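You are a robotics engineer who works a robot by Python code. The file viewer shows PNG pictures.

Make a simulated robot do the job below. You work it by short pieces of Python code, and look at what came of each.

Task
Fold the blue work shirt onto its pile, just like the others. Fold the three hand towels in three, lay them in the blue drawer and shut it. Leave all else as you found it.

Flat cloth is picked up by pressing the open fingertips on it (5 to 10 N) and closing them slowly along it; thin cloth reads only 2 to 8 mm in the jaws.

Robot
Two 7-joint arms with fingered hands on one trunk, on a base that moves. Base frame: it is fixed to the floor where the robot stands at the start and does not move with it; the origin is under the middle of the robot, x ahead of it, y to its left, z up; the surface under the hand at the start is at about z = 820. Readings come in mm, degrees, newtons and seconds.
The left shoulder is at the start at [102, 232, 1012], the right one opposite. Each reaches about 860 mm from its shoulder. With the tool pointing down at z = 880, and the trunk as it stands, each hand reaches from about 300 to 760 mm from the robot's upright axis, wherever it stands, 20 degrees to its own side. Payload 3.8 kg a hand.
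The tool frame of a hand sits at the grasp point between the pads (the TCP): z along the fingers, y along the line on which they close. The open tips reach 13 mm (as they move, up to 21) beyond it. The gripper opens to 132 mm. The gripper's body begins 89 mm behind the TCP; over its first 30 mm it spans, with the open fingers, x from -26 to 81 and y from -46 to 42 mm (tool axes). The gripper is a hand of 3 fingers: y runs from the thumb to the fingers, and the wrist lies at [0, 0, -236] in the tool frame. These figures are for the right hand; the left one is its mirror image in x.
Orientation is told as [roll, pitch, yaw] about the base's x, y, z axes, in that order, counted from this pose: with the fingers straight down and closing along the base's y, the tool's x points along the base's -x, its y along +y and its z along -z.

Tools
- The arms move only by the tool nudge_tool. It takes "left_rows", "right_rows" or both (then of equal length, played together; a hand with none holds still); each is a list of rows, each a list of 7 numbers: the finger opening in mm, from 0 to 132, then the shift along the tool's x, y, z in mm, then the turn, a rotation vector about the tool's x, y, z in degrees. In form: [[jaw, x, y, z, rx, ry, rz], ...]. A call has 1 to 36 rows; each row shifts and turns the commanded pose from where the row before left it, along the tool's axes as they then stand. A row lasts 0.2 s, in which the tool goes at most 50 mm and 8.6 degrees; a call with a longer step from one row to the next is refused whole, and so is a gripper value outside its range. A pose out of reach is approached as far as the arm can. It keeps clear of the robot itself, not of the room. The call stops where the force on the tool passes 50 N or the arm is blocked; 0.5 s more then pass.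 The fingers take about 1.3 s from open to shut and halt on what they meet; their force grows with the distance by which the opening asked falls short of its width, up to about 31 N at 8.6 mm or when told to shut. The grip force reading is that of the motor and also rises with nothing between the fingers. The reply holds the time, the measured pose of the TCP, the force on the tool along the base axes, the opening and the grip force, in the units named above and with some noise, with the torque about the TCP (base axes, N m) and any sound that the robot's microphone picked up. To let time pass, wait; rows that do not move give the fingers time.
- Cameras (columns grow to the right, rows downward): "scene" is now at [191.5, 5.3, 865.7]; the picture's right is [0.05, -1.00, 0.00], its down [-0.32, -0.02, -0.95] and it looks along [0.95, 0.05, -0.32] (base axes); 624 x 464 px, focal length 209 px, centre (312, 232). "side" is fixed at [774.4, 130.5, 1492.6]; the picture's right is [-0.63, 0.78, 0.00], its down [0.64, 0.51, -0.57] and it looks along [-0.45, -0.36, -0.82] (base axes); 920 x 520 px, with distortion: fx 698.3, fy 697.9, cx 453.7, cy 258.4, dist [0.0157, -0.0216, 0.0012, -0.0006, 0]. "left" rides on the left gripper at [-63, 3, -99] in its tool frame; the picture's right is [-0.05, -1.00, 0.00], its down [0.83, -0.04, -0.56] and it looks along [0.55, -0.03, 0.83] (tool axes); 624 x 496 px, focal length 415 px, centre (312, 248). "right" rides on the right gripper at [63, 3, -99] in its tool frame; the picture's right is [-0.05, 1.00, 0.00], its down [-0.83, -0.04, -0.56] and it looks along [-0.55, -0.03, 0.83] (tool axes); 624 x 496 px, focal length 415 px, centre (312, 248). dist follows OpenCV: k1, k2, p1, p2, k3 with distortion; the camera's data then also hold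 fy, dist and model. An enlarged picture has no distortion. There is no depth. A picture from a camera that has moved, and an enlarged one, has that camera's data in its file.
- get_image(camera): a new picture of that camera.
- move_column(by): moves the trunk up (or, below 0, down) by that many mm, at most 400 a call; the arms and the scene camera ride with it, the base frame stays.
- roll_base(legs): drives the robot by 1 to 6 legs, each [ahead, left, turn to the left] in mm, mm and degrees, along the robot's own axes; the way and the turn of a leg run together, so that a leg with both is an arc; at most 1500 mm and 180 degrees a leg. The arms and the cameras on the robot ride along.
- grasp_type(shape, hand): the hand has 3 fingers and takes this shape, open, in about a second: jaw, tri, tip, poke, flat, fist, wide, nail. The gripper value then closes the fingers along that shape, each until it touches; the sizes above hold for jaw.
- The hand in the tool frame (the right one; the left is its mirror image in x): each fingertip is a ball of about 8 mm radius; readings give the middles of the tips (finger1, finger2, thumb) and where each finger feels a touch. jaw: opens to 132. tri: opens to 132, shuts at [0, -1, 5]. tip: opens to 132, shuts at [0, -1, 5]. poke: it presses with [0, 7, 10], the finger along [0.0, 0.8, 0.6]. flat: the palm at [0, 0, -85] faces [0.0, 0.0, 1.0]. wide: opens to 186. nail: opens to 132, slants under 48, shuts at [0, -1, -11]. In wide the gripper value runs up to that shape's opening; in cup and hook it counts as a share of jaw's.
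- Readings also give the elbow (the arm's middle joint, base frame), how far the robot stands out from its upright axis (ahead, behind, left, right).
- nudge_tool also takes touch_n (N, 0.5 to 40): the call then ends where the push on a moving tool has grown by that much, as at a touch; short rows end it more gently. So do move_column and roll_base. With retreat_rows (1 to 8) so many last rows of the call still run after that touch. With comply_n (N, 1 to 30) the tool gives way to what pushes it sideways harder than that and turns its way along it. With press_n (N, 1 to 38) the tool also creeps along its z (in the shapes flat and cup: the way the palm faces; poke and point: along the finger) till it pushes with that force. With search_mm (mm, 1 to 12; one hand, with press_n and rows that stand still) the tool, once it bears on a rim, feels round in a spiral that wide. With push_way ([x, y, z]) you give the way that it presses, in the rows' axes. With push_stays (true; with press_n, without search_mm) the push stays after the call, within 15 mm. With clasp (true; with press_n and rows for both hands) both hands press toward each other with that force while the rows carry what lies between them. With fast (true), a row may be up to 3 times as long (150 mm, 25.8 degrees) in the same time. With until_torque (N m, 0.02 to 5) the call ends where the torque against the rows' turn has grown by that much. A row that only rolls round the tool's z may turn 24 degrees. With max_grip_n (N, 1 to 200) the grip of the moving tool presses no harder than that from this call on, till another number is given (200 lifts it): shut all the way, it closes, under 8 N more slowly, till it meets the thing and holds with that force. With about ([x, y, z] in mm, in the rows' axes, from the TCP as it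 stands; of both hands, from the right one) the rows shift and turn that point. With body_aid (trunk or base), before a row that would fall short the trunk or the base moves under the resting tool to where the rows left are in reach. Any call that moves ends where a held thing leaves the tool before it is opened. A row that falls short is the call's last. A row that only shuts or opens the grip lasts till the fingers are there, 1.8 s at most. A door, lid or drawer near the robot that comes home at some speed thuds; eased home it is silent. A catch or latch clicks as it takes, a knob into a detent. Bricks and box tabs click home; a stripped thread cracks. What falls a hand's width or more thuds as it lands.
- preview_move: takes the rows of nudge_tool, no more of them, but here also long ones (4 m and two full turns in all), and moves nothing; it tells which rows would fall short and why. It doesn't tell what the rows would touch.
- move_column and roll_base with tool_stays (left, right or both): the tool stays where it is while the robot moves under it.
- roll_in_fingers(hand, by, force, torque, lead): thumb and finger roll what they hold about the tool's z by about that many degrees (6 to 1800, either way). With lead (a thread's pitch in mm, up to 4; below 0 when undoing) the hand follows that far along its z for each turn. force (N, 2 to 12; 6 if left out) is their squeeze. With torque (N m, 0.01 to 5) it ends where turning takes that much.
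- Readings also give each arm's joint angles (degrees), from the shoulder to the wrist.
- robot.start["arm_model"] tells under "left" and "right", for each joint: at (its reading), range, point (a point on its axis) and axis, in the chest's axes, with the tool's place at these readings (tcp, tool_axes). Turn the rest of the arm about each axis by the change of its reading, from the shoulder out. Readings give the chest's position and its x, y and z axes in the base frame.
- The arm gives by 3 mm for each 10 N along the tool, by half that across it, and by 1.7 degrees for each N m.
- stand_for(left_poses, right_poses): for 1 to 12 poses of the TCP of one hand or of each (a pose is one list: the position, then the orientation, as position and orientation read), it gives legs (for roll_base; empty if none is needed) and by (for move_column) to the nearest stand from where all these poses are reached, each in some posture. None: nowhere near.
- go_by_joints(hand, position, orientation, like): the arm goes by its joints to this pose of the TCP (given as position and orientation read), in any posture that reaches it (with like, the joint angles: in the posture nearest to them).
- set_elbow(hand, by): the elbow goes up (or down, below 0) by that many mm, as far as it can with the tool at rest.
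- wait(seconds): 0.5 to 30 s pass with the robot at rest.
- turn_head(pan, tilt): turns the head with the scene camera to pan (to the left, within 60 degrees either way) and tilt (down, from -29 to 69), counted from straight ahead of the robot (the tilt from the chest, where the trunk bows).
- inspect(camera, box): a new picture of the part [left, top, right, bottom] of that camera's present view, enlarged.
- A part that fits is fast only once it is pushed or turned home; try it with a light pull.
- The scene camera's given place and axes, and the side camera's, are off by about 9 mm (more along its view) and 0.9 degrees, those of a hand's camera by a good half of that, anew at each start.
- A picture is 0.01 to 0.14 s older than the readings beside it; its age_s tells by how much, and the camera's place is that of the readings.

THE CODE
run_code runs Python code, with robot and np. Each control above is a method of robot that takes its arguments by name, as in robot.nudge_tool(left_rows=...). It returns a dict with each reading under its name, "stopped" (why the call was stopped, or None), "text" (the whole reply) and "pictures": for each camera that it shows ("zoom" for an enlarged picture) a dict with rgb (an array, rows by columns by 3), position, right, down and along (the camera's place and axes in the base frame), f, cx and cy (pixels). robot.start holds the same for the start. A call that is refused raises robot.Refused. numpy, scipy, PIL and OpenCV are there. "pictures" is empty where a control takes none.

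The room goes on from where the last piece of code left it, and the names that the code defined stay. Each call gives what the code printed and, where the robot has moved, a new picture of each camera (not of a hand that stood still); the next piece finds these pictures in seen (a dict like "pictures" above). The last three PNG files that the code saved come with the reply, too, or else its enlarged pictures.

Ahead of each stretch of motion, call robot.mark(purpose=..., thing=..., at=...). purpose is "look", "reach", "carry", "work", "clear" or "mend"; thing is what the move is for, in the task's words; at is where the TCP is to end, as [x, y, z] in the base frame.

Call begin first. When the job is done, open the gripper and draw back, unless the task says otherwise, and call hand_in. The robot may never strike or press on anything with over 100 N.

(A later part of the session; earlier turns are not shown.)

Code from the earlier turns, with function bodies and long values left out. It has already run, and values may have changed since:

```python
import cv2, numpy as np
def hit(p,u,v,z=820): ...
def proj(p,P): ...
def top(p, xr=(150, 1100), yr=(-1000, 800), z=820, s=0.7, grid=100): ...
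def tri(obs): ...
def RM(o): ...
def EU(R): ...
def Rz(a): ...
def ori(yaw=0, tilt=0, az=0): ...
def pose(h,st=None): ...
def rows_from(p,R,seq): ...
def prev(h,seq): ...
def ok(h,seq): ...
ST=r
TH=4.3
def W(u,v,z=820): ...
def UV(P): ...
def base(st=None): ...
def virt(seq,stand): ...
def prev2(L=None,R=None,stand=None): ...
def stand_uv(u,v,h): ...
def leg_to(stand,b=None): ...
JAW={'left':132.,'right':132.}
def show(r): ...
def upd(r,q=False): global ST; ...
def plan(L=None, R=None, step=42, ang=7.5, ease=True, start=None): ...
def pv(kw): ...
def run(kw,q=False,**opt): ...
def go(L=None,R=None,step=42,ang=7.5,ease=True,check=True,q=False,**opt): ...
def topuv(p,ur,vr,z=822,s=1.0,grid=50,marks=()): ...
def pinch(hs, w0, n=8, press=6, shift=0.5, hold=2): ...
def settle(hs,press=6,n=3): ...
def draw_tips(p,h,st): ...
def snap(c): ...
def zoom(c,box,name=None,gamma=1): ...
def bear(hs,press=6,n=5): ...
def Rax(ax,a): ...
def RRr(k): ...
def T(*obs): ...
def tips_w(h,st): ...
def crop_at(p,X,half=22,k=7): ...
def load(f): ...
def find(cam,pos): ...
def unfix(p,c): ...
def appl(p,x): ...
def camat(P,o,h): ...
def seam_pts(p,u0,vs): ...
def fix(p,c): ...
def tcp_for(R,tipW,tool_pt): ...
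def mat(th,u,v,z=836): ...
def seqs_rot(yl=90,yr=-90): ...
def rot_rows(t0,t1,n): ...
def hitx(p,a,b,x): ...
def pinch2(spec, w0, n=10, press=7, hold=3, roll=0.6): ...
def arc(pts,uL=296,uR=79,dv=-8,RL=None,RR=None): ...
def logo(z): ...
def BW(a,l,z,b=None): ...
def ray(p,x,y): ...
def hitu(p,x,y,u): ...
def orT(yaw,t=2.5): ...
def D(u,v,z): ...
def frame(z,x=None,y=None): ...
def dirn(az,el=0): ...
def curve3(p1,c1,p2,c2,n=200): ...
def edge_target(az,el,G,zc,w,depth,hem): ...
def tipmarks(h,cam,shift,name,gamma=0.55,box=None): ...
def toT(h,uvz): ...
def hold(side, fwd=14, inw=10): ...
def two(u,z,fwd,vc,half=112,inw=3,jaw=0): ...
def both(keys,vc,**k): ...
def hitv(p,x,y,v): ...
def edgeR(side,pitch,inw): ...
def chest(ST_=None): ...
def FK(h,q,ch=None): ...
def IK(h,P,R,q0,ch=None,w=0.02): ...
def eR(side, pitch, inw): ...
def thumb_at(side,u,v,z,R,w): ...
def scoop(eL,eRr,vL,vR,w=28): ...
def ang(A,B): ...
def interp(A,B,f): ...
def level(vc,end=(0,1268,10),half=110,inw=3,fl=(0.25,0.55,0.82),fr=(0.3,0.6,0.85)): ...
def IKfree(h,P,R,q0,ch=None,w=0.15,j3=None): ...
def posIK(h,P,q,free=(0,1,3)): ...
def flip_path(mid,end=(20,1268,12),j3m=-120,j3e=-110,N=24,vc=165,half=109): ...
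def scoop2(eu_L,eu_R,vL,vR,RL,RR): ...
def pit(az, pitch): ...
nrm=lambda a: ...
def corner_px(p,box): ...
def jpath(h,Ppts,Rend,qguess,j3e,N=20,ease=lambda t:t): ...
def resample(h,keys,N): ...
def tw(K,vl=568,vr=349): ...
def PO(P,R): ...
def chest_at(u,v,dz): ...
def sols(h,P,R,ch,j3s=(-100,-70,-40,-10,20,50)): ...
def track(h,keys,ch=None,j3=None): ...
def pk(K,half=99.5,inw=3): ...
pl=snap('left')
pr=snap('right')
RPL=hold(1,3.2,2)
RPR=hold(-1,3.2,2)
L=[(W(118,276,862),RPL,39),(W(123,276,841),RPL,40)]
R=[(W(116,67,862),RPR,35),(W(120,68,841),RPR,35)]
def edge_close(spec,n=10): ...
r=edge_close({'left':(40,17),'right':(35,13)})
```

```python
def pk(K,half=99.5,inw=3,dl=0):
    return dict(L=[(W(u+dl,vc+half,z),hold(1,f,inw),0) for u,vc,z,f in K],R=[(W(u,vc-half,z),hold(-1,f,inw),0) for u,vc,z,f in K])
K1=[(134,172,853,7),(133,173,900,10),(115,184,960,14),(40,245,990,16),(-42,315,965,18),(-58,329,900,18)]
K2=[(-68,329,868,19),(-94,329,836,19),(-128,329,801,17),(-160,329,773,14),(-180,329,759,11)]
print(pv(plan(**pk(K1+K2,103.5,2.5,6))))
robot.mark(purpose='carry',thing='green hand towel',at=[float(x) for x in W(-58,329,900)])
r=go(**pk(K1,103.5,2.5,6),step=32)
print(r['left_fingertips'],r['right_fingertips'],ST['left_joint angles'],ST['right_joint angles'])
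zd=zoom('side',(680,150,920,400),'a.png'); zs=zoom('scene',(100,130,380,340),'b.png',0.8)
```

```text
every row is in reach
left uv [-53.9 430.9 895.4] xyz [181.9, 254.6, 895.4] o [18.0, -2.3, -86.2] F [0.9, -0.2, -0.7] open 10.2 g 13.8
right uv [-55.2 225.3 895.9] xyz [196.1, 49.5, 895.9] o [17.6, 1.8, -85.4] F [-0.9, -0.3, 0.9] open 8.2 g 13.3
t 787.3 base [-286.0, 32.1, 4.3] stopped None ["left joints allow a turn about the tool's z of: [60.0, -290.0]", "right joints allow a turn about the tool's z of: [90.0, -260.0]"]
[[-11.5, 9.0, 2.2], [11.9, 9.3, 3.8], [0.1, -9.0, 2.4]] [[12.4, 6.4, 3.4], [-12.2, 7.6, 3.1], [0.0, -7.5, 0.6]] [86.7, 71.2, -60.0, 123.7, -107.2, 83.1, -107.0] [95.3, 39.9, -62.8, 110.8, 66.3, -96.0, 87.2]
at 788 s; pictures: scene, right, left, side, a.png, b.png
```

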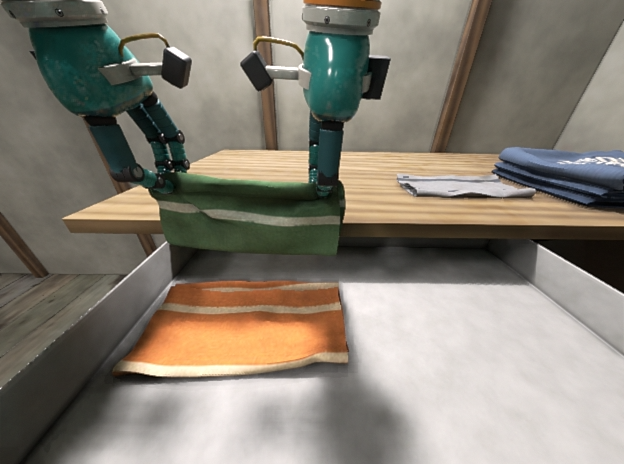

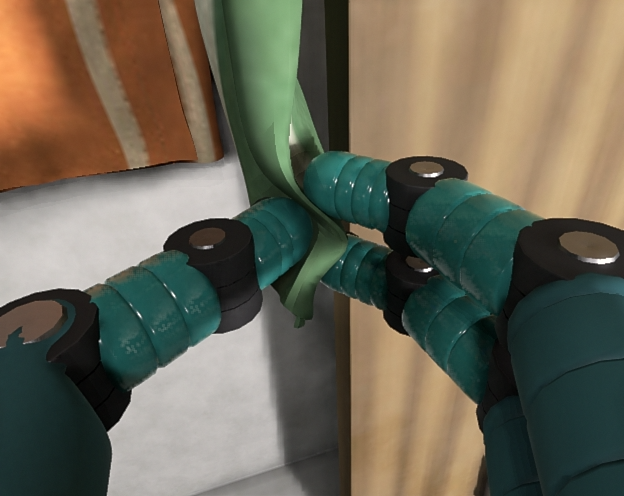

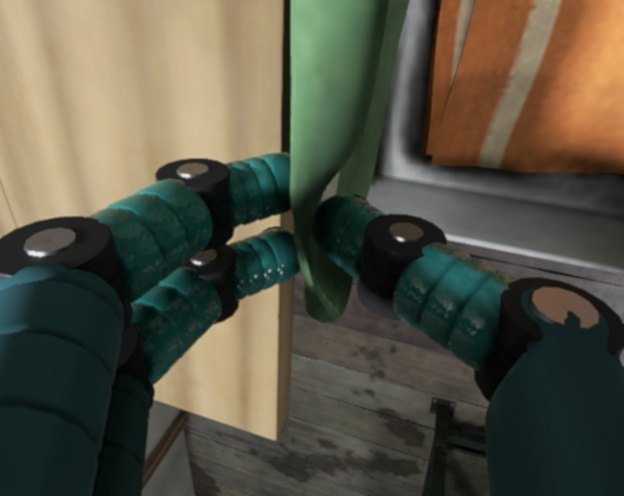

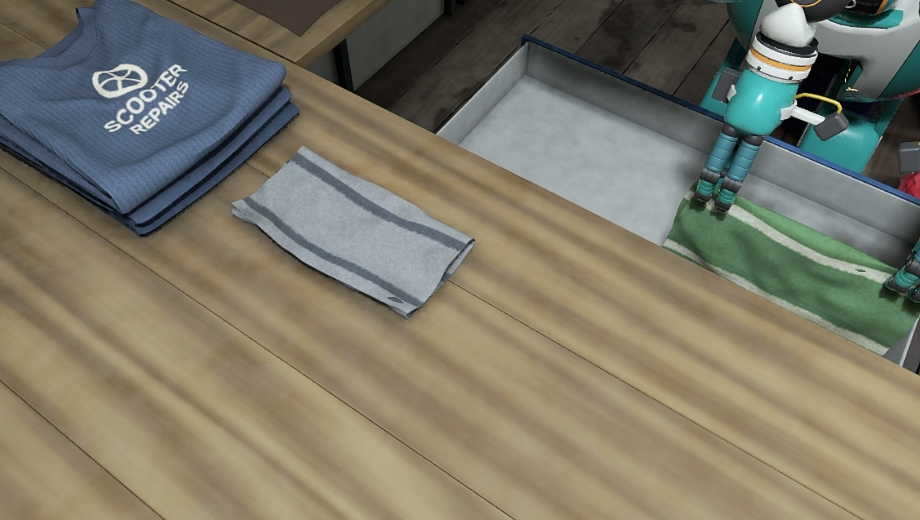

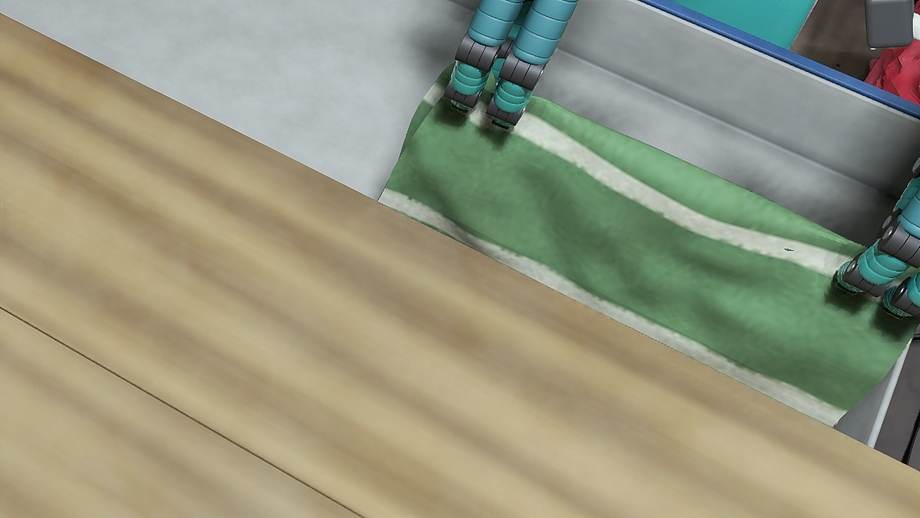

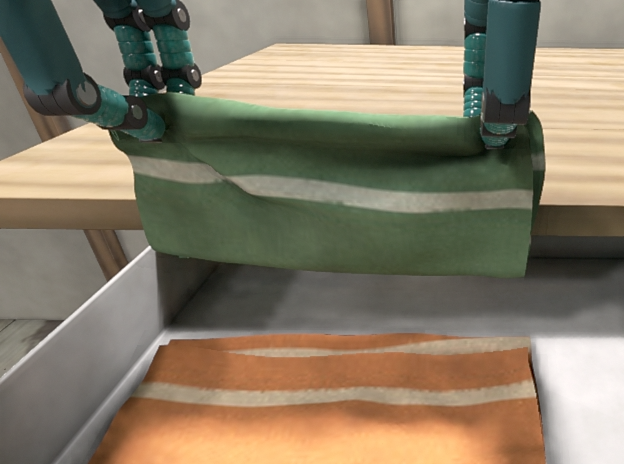

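```python
ps=snap('scene'); pl=snap('left'); pr=snap('right')
print('bottom L',T((ps,169,244),(pl,369,196)),'bottom R',T((ps,336,254),(pr,248,203)))
print('orange far L',UV(hit(pl,424,153,732)),'R',UV(hit(pr,224,158,732)))
```

```text
bottom L (array([-57. , 462.3, 804.4]), array([3.2, 3.2])) bottom R (array([-60. , 194.7, 786.7]), array([7.9, 7.9]))
orange far L [-75.8 456.5 732. ] R [-62.1 193.7 732. ]
at 788 s; pictures: none, as the robot has not moved
```

```python
K2=[(-64,328,870,19),(-74,328,847,19),(-98,328,821,18),(-130,328,794,15),(-159,328,772,11),(-177,328,760,7)]
robot.mark(purpose='carry',thing='green hand towel',at=[float(x) for x in W(-177,328,760)])
r=go(**pk(K2,103.5,2.5,3),step=20)
print(r['left_fingertips'],r['right_fingertips'],ST['left_joint angles'],ST['right_joint angles'])
zd=zoom('side',(660,130,920,380),'a.png'); zs=zoom('scene',(90,230,380,420),'b.png',0.8)
```

```text
left uv [-173.   431.7  761.2] xyz [63.1, 246.5, 761.2] o [6.8, -2.3, -85.9] F [-0.1, -0.2, 0.3] open 8.3 g 14.3
right uv [-177.4  225.6  759.6] xyz [74.2, 40.7, 759.6] o [7.3, 2.6, -85.4] F [0.6, 0.8, 0.7] open 8.0 g 13.4
t 790.4 base [-286.0, 32.1, 4.3] stopped None ["left joints allow a turn about the tool's z of: [80.0, -290.0]", "right joints allow a turn about the tool's z of: [90.0, -330.0]"]
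[[-12.6, 9.4, 4.4], [11.9, 9.3, 3.8], [0.1, -9.0, 2.4]] [[12.4, 6.4, 3.4], [-12.2, 7.6, 3.1], [0.0, -7.5, 0.6]] [70.4, 69.1, -68.7, 133.4, -119.2, 78.4, -97.5] [80.7, 36.4, -73.2, 120.4, 57.7, -91.3, 98.5]
at 790 s; pictures: scene, right, left, side, a.png, b.png
```

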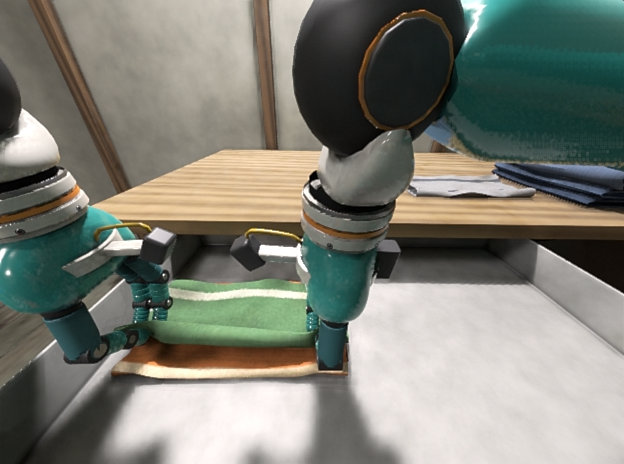

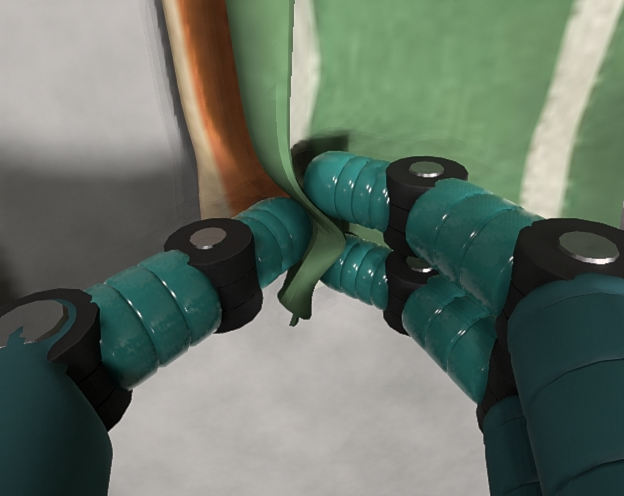

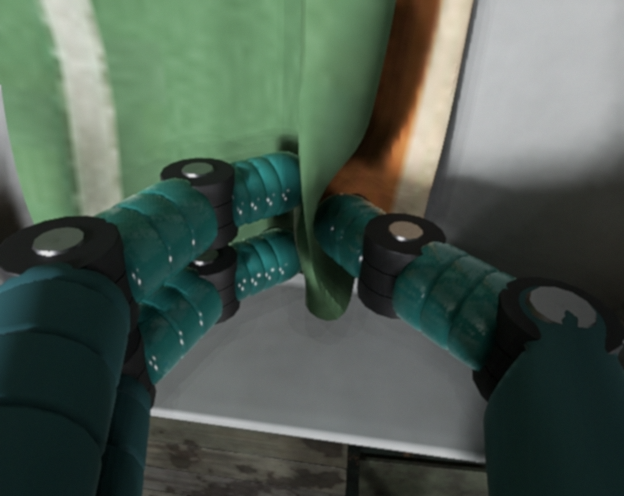

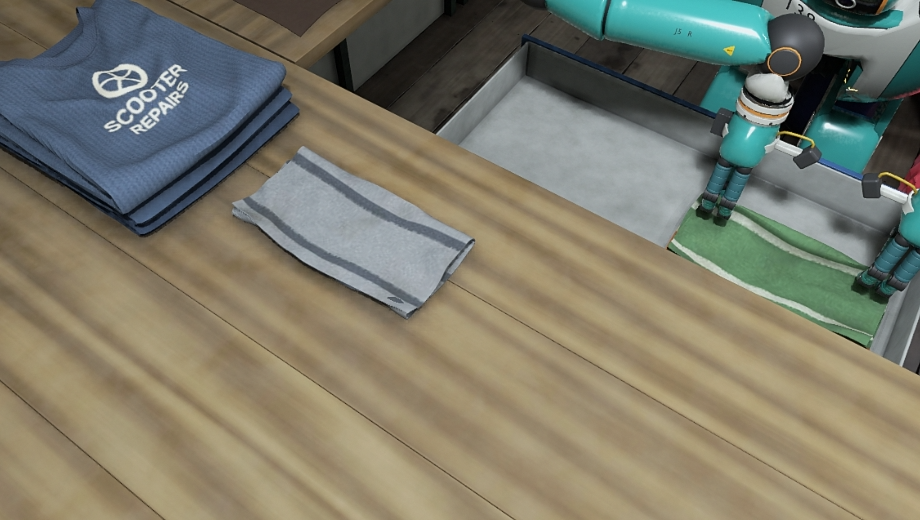

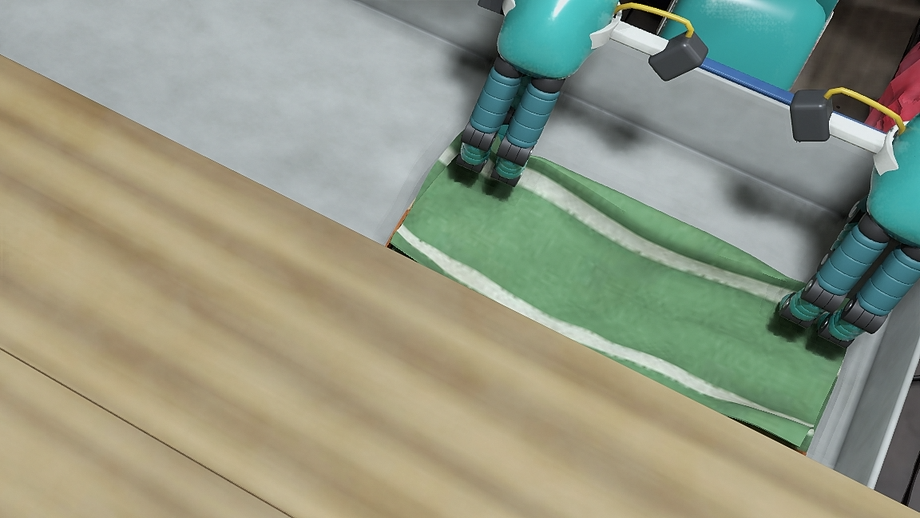

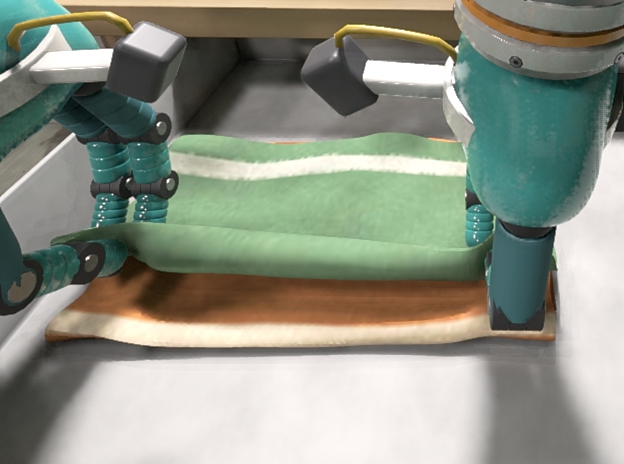

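```python
robot.mark(purpose='clear',thing='green hand towel',at=[float(x) for x in W(-195,328,790)])
rows=[[24,0,-9,0,0,0,0],[44,0,-10,0,0,0,0],[46,0,-1,-8,0.5,0,0],[42,0,4,-18,1,0,0]]
print(pv(dict(left_rows=rows,right_rows=rows)))
r=run(dict(left_rows=rows,right_rows=rows))
zd=zoom('side',(660,130,920,380),'a.png'); zs=zoom('scene',(90,230,380,420),'b.png',0.8)
```

```text
every row is in reach
left uv [-191.8  432.8  784.9] xyz [44.3, 246.2, 784.9] o [5.4, -2.4, -85.7] F [0.2, -0.5, -0.2] open 41.7 g 0.0
right uv [-197.1  224.7  782.2] xyz [54.6, 38.3, 782.2] o [6.1, 2.7, -85.5] F [-0.1, 0.0, 0.9] open 40.4 g 0.1
t 791.7 base [-286.0, 32.1, 4.3] stopped None ["left joints allow a turn about the tool's z of: [80.0, -290.0]", "right joints allow a turn about the tool's z of: [80.0, -290.0]"]
at 792 s; pictures: scene, right, left, side, a.png, b.png
```

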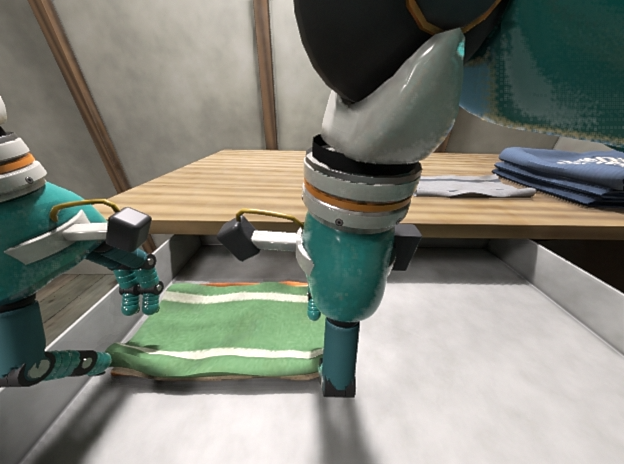

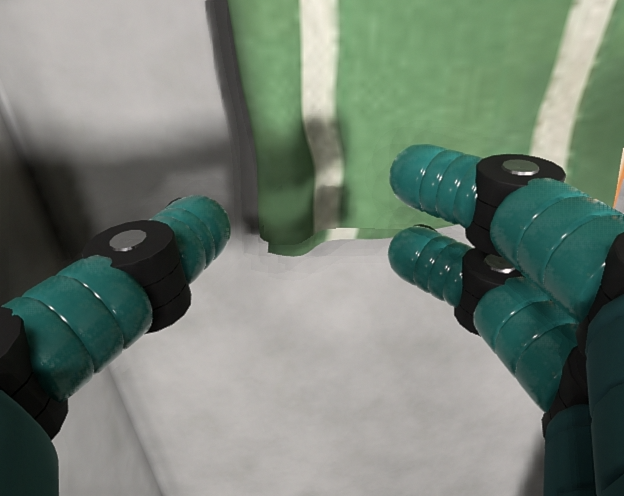

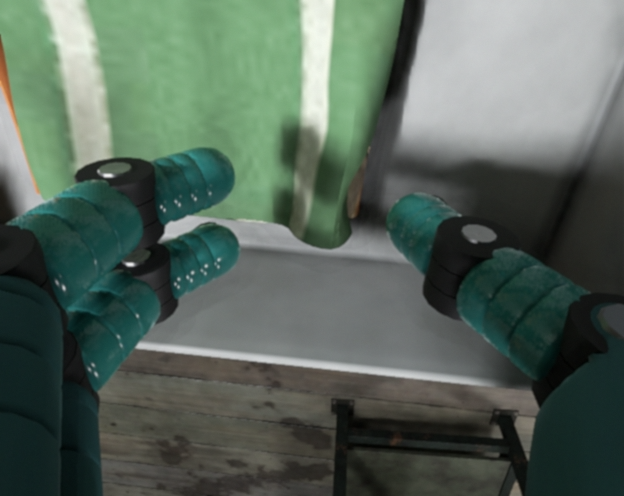

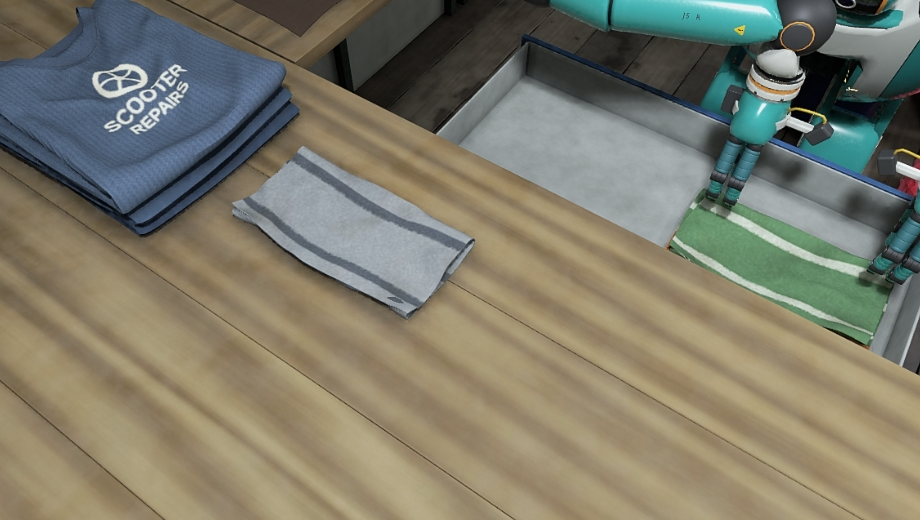

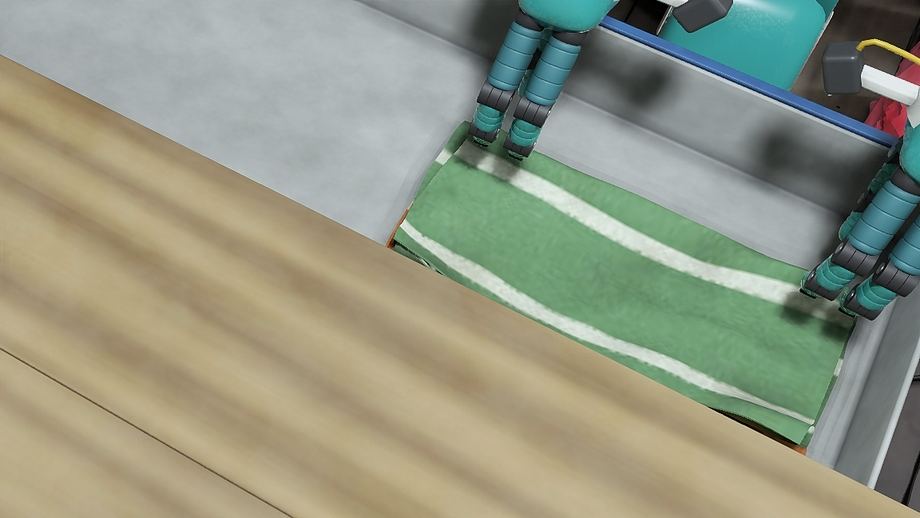

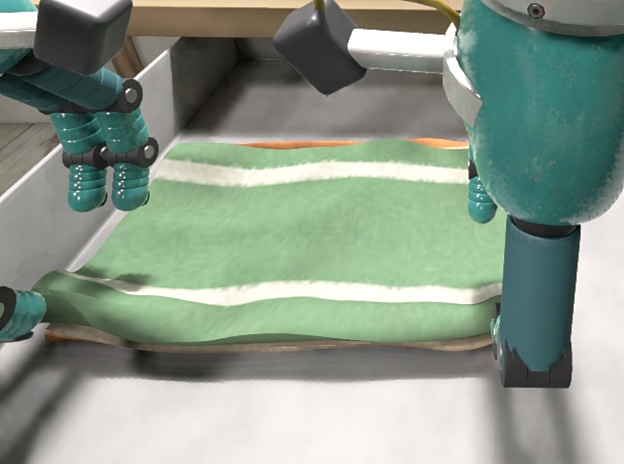

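```python
pd=snap('side')
print('pile',UV(hit(pd,299,113,822)),UV(hit(pd,145,237,822)),UV(hit(pd,286,65,870)),'grey',[UV(hit(pd,x,y,828)).round() for x,y in ((303,147),(232,208),(410,317),(474,241))])
L=[(W(-150,405,850),hold(1,6,3),38),(W(-50,345,892),hold(1,6,3),38),(W(100,281,888),hold(1,5,3),38)]
R=[(W(-150,198,850),hold(-1,6,3),38),(W(-50,139,892),hold(-1,6,3),38),(W(100,77,888),hold(-1,5,3),38)]
robot.mark(purpose='reach',thing='grey hand towel',at=[float(x) for x in W(100,-228,888)])
r=go(L=L,R=R,q=True)
ps=snap('scene'); topuv(ps,(-260,60),(120,500),738,2.2).save('b.png'); zoom('scene',(90,230,380,420),'a.png',0.8)
r=upd(robot.roll_base(legs=[leg_to(stand_uv(-539,-60,TH))]))
print(UV(np.r_[base()[:2],0]))
```

```text
pile [  56.3 -312.3  822. ] [ 321.6 -323.4  822. ] [  29.5 -347.6  870. ] grey [array([ 106., -260.,  828.]), array([ 233., -264.,  828.]), array([235.,   8., 828.]), array([108.,  10., 828.])]
left uv [ 96.1 -20.9 888.5] xyz [365.4, -184.6, 888.5] o [5.3, -2.8, -86.4] F [-0.6, 0.0, 0.4] open 39.5 g 0.0
right uv [  99.7 -225.2  887.2] xyz [384.3, -388.1, 887.2] o [4.8, 2.9, -85.6] F [-1.1, -0.4, -0.6] open 39.5 g 0.0
t 797.5 base [-272.2, -268.2, 4.3] stopped None []
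[-546.   -56.4    0. ]
at 798 s; pictures: scene, right, left, side, b.png, a.png
```

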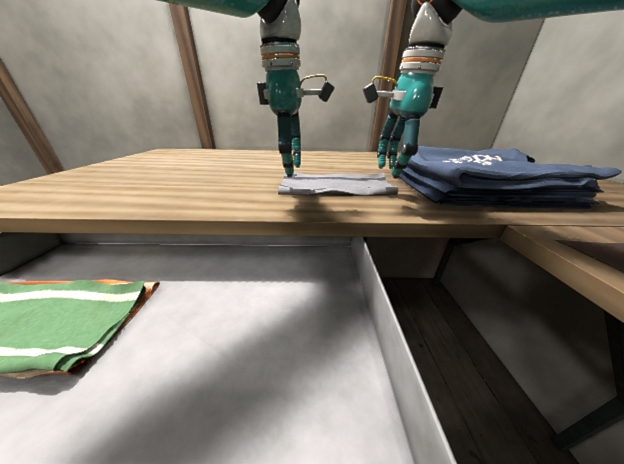

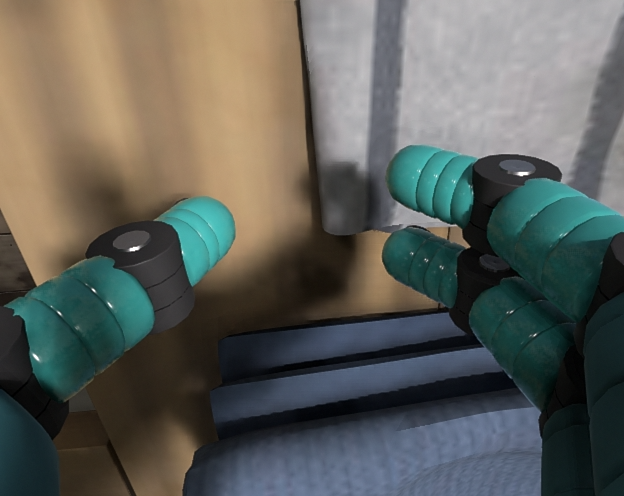

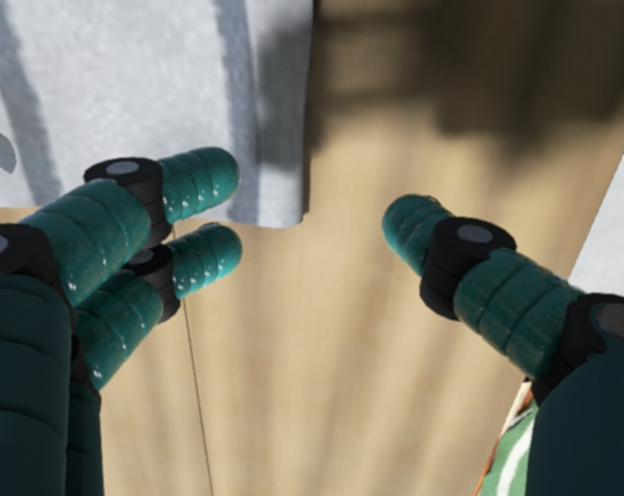

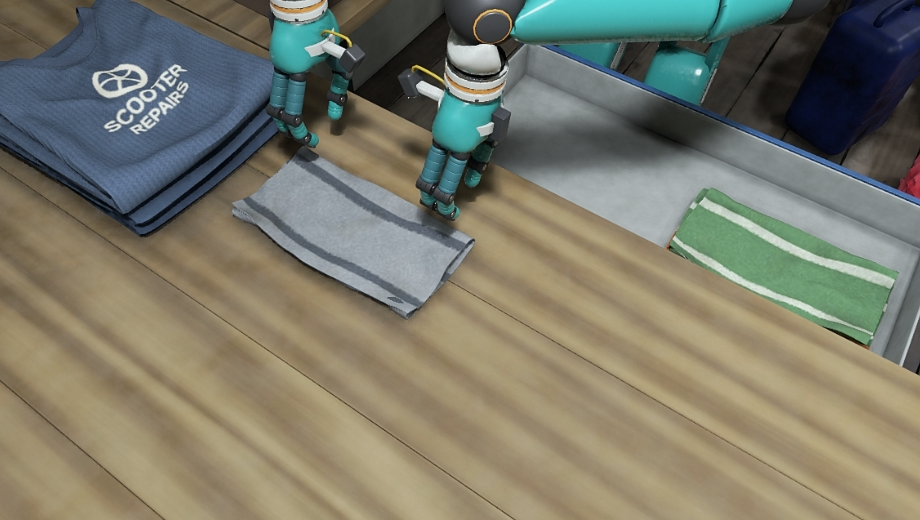

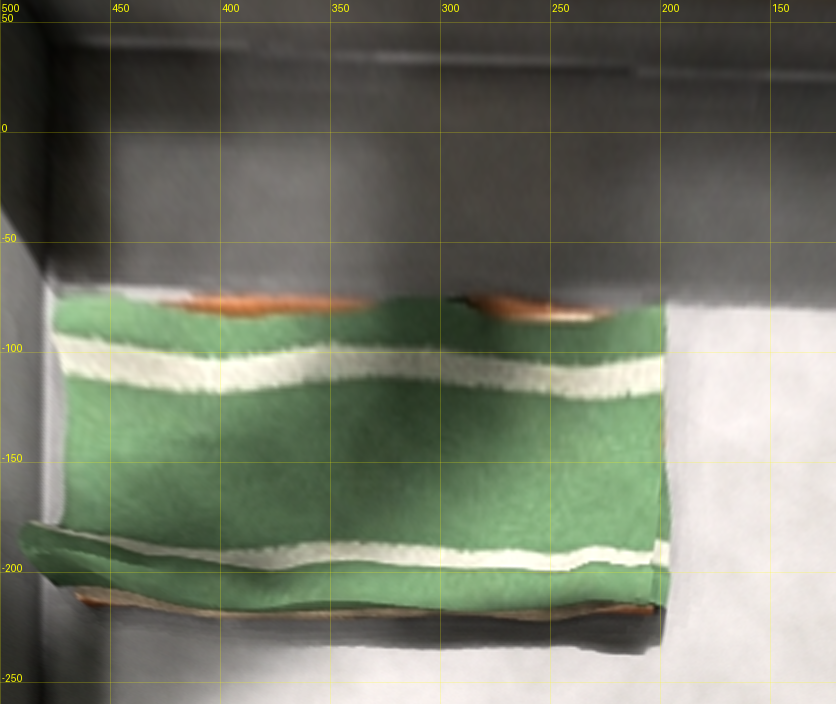

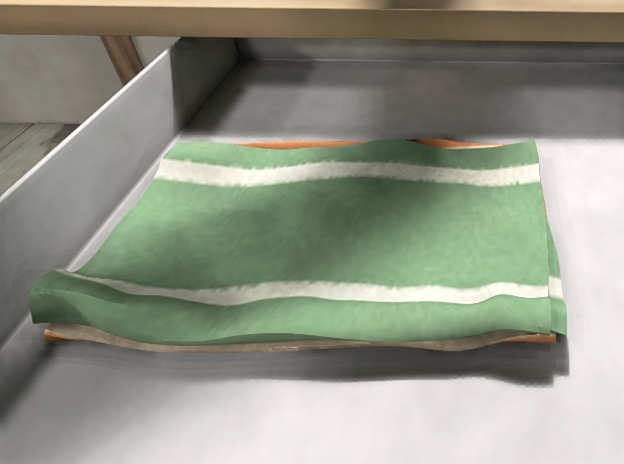

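```python
pl=snap('left'); pr=snap('right')
for zz in (826,832):
    print(zz,'R',[UV(hit(pr,x,y,zz)).round() for x,y in ((323,232),(316,150),(308,80),(300,5))])
    print(zz,'L',[UV(hit(pl,x,y,zz)).round() for x,y in ((302,222),(304,150),(309,80),(313,5))])
zs=zoom('scene',(265,160,410,210),'a.png'); zd=zoom('side',(220,130,340,240),'b.png'); zd2=zoom('side',(380,220,490,325),'c.png')
```

```text
826 R [array([ 109., -259.,  826.]), array([ 108., -223.,  826.]), array([ 106., -198.,  826.]), array([ 105., -176.,  826.])]
826 L [array([105.,   9., 826.]), array([105., -23., 826.]), array([104., -49., 826.]), array([103., -73., 826.])]
832 R [array([ 109., -255.,  832.]), array([ 108., -221.,  832.]), array([ 106., -197.,  832.]), array([ 105., -176.,  832.])]
832 L [array([104.,   6., 832.]), array([104., -25., 832.]), array([103., -50., 832.]), array([102., -73., 832.])]
at 798 s; pictures: a.png, b.png, c.png
```

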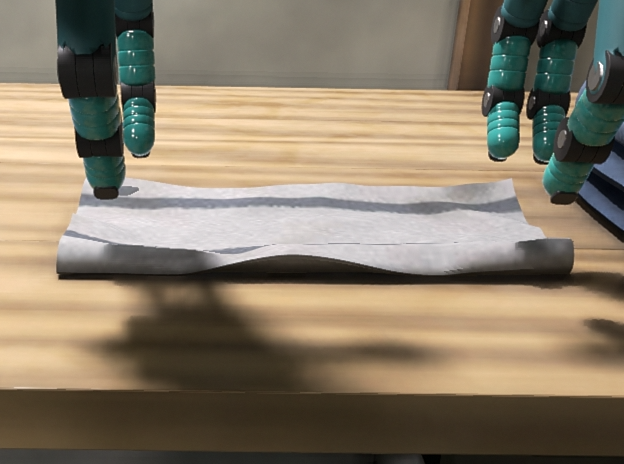

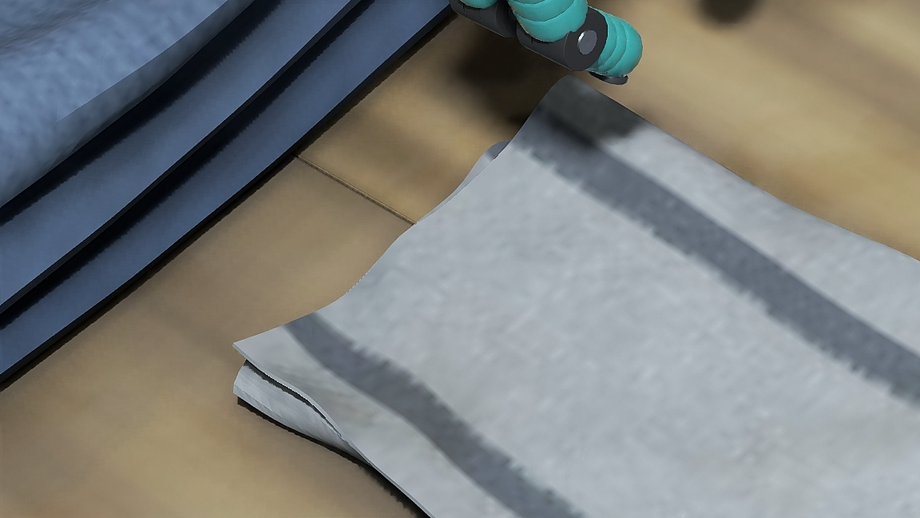

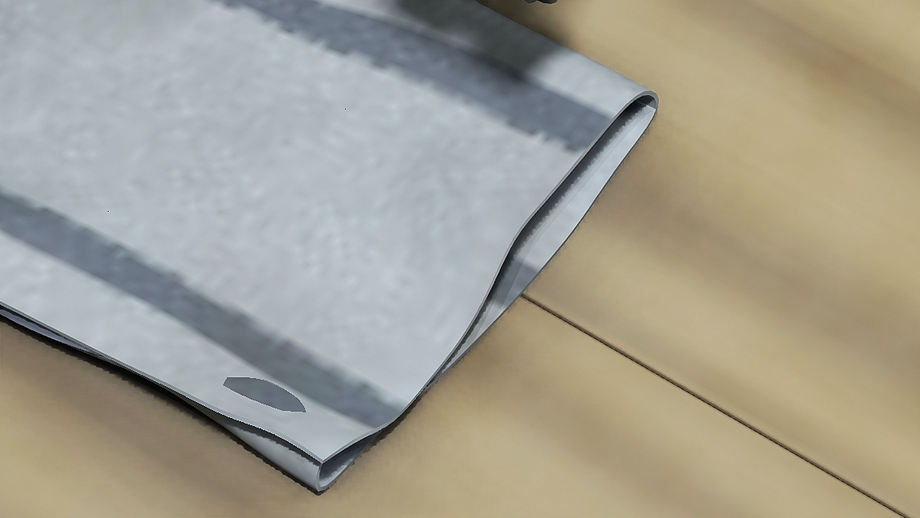

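```python
for zz in (826,832,838): print(zz,'inner corner',UV(hit(zd,500,143,zz)),'fold',UV(hit(zd,570,76,zz)),'stripe',UV(hit(zd,525,140,zz)),'far',UV(hit(zd,236,392,zz)))
zr=zoom('right',(290,170,470,300),'a.png',0.8); zl=zoom('left',(150,150,330,280),'b.png',0.9)
zd3=zoom('side',(255,135,325,195),'c.png')
```

```text
826 inner corner [ 133.2 -261.1  826. ] fold [ 103.1 -262.   826. ] stripe [ 128.5 -256.1  826. ] far [ 237.8 -258.9  826. ]
832 inner corner [ 136.8 -256.4  832. ] fold [ 106.9 -257.2  832. ] stripe [ 132.1 -251.4  832. ] far [ 240.4 -254.2  832. ]
838 inner corner [ 140.4 -251.6  838. ] fold [ 110.8 -252.5  838. ] stripe [ 135.7 -246.8  838. ] far [ 243.1 -249.5  838. ]
at 798 s; pictures: a.png, b.png, c.png
```

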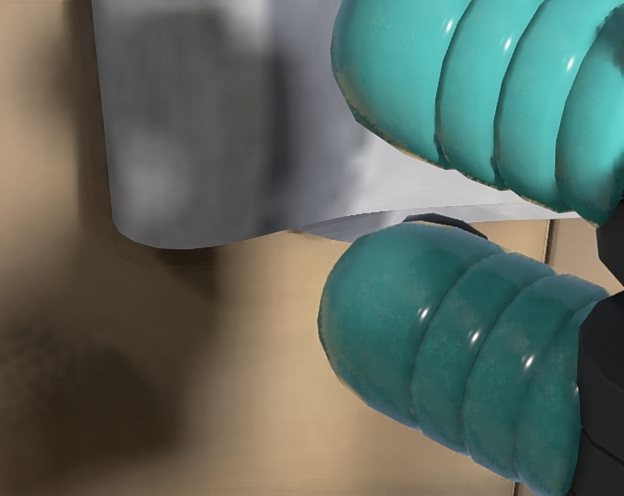

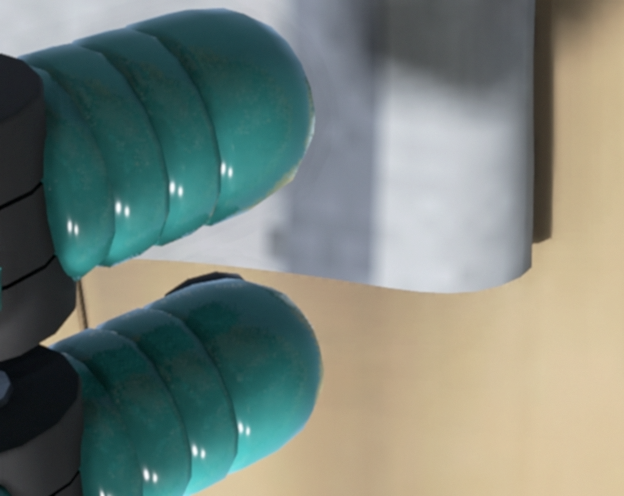

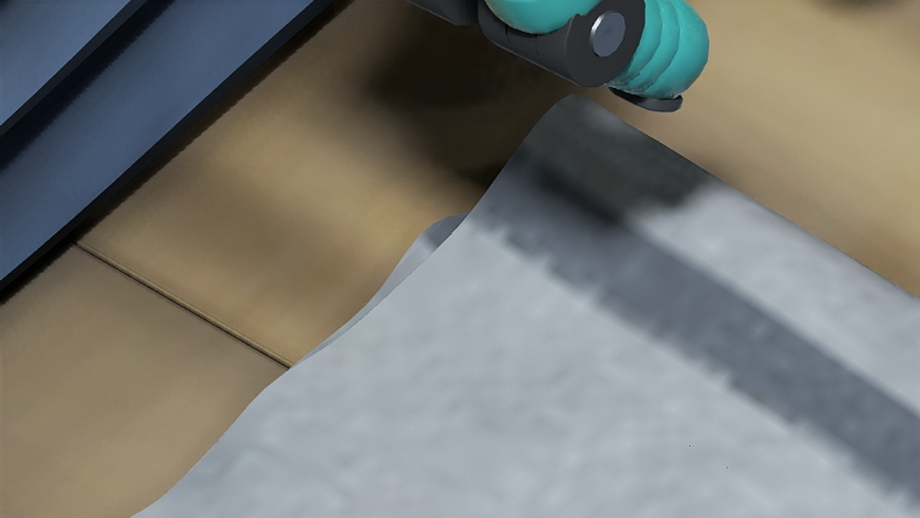

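```python
L=[(W(113,-26,862),RPL,35),(W(118,-27,841),RPL,34)]
R=[(W(117,-226,862),RPR,35),(W(122,-226,841),RPR,34)]
robot.mark(purpose='reach',thing='grey hand towel',at=[float(x) for x in W(122,-226,835)])
r=go(L=L,R=R,step=20,q=True)
r=bear(['left','right'],press=7,n=6)
for h in ('left','right'): print([UV(t) for t in tips_w(h,ST)],r.get(h+'_touch'),r[h+'_ft_torque'])
th=[UV(tips_w(h,ST)[2]) for h in ('left','right')]
assert max(t[2] for t in th)<833.5
r=edge_close({'left':(34,13),'right':(34,13)})
zl=zoom('left',(170,110,450,340),'b.png'); zr=zoom('right',(170,110,450,340),'c.png'); zd=zoom('side',(210,120,500,330),'a.png')
```

```text
left uv [119.  -27.5 835.5] xyz [388.7, -189.5, 835.5] o [3.1, -1.9, -85.9] F [-0.1, -0.6, 8.5] open 34.3 g 0.1
right uv [ 122.5 -226.3  835.8] xyz [407.1, -387.5, 835.8] o [3.3, 1.9, -85.8] F [-0.7, -1.4, 8.0] open 34.4 g 0.1
t 800.3 base [-272.2, -268.6, 4.3] stopped None ["left joints allow a turn about the tool's z of: [20.0, -320.0]", "right joints allow a turn about the tool's z of: [140.0, -200.0]"]
[array([143.8, -40. , 831.5]), array([144.2, -15.6, 831.2]), array([ 94.4, -28.4, 830.5])] [None, None, [5.1, -27.9, 14.2]] [0.0, 0.17, 0.02]
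[array([ 148.4, -213.5,  832.9]), array([ 147.9, -238.4,  831.5]), array([  96.3, -226.1,  831.1])] [None, None, [-4.7, -28.4, 14.3]] [-0.13, 0.16, 0.03]
left uv [131.2 -30.4 834.1] xyz [401.1, -191.5, 834.1] o [6.1, -2.3, -85.9] F [-1.3, -1.1, 5.6] open 10.0 g 13.8
right uv [ 135.6 -225.3  834.2] xyz [420.1, -385.5, 834.2] o [6.5, 2.1, -85.5] F [-1.3, 0.9, 8.0] open 10.6 g 13.8
t 803.1 base [-272.2, -268.6, 4.3] stopped None ["left joints allow a turn about the tool's z of: [20.0, -320.0]", "right joints allow a turn about the tool's z of: [140.0, -200.0]"]
[array([139.3, -42.3, 832.6]), array([140.9, -19.1, 831.5]), array([122.1, -30.5, 831.5])] [[-11.8, 7.9, 2.8], [11.5, 9.4, 3.2], [0.0, -9.3, 1.6]]
[array([ 142.4, -213.3,  832.5]), array([ 143.5, -237.3,  831.8]), array([ 127.1, -224.7,  832.4])] [[11.9, 6.6, 2.9], [-12.1, 7.6, 2.8], [0.6, -8.6, 0.9]]
at 803 s; pictures: scene, right, left, side, b.png, c.png, a.png
```

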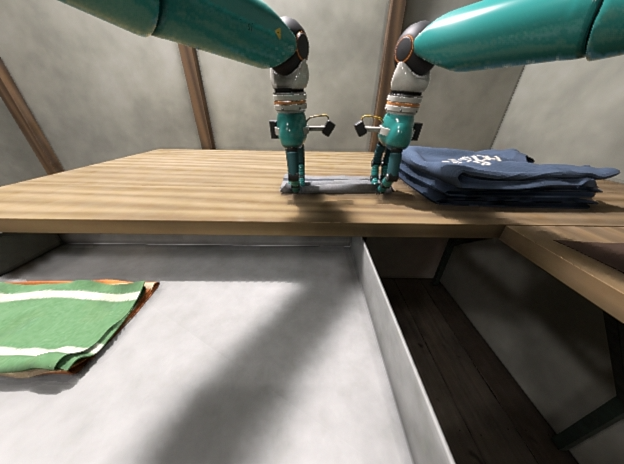

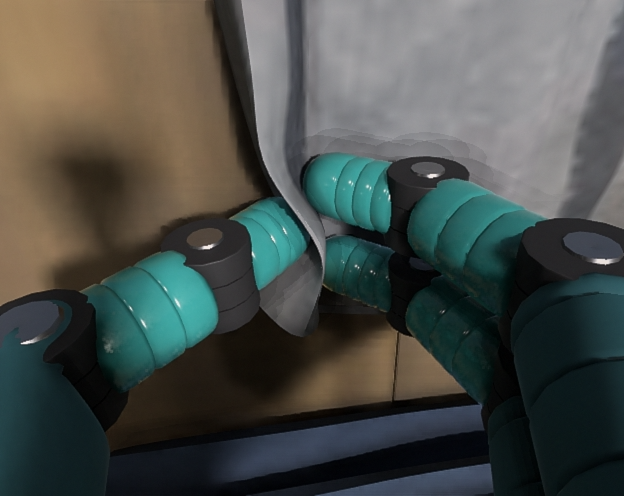

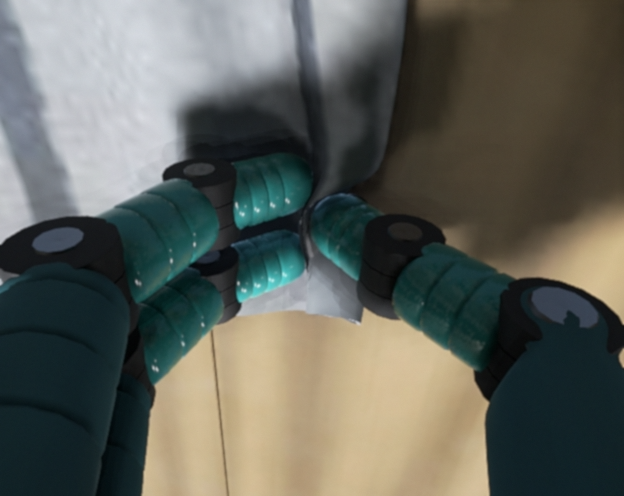

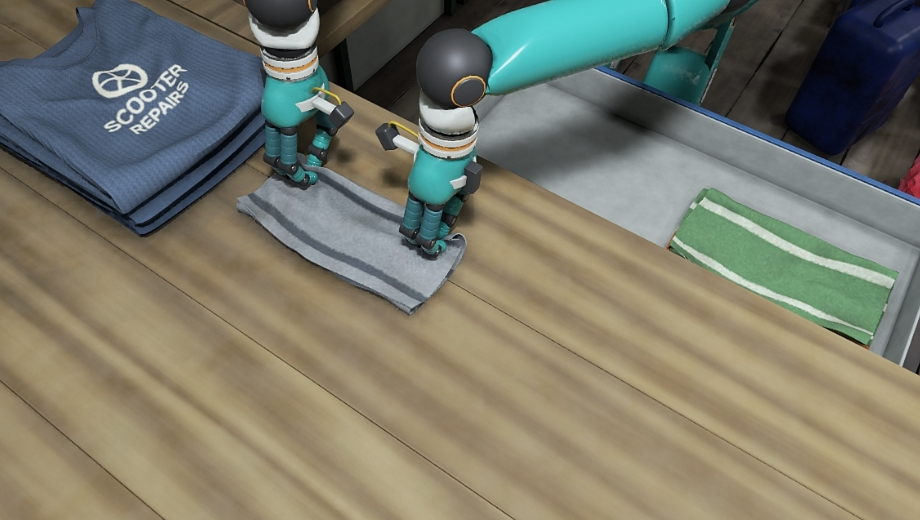

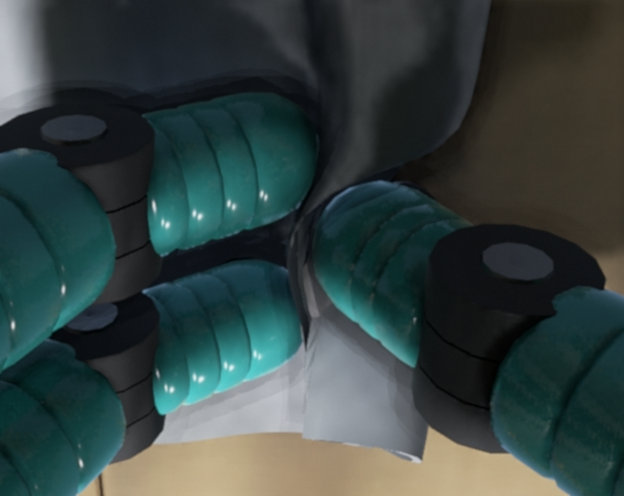

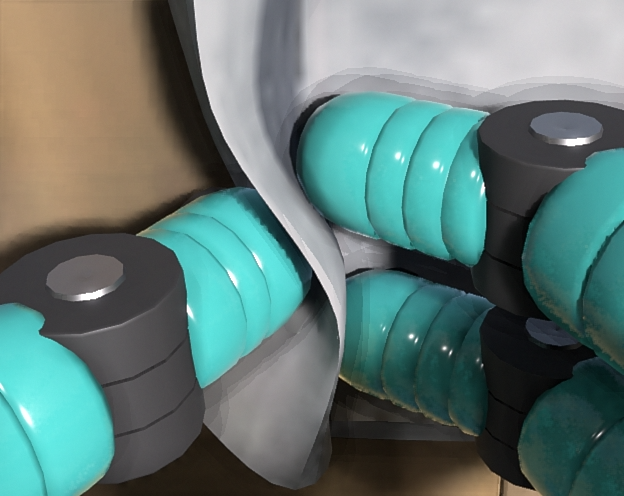

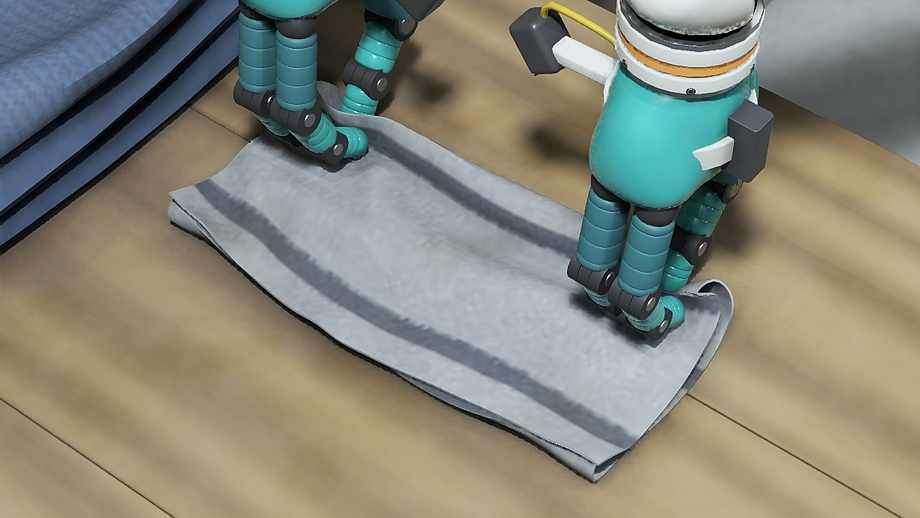

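```python
K0=[(135,-127.5,853,7),(135,-127,885,9)]
robot.mark(purpose='carry',thing='grey hand towel',at=[float(x) for x in W(135,-226,885)])
r=go(**pk(K0,98.5,2.2,-4),step=18)
print(r['left_fingertips'],r['right_fingertips'])
zl=zoom('left',(170,110,450,340),'b.png'); zs=zoom('scene',(255,140,410,215),'c.png'); zd=zoom('side',(210,100,500,330),'a.png')
```

```text
left uv [130.7 -26.3 881.3] xyz [400.3, -187.4, 881.3] o [9.0, -1.8, -86.0] F [-0.3, -1.4, -0.1] open 6.9 g 13.7
right uv [ 136.1 -225.4  879.2] xyz [420.6, -385.6, 879.2] o [8.7, 2.2, -85.5] F [0.1, 1.4, -0.9] open 4.1 g 14.2
t 804.8 base [-272.2, -268.6, 4.3] stopped None ["left joints allow a turn about the tool's z of: [30.0, -310.0]", "right joints allow a turn about the tool's z of: [140.0, -200.0]"]
[[-12.5, 7.6, 3.9], [11.8, 7.5, 4.0], [0.3, -8.5, 2.2]] [[12.1, 7.4, 4.0], [-11.5, 7.8, 4.0], [-0.2, -6.3, 2.7]]
at 805 s; pictures: scene, right, left, side, b.png, c.png, a.png
```

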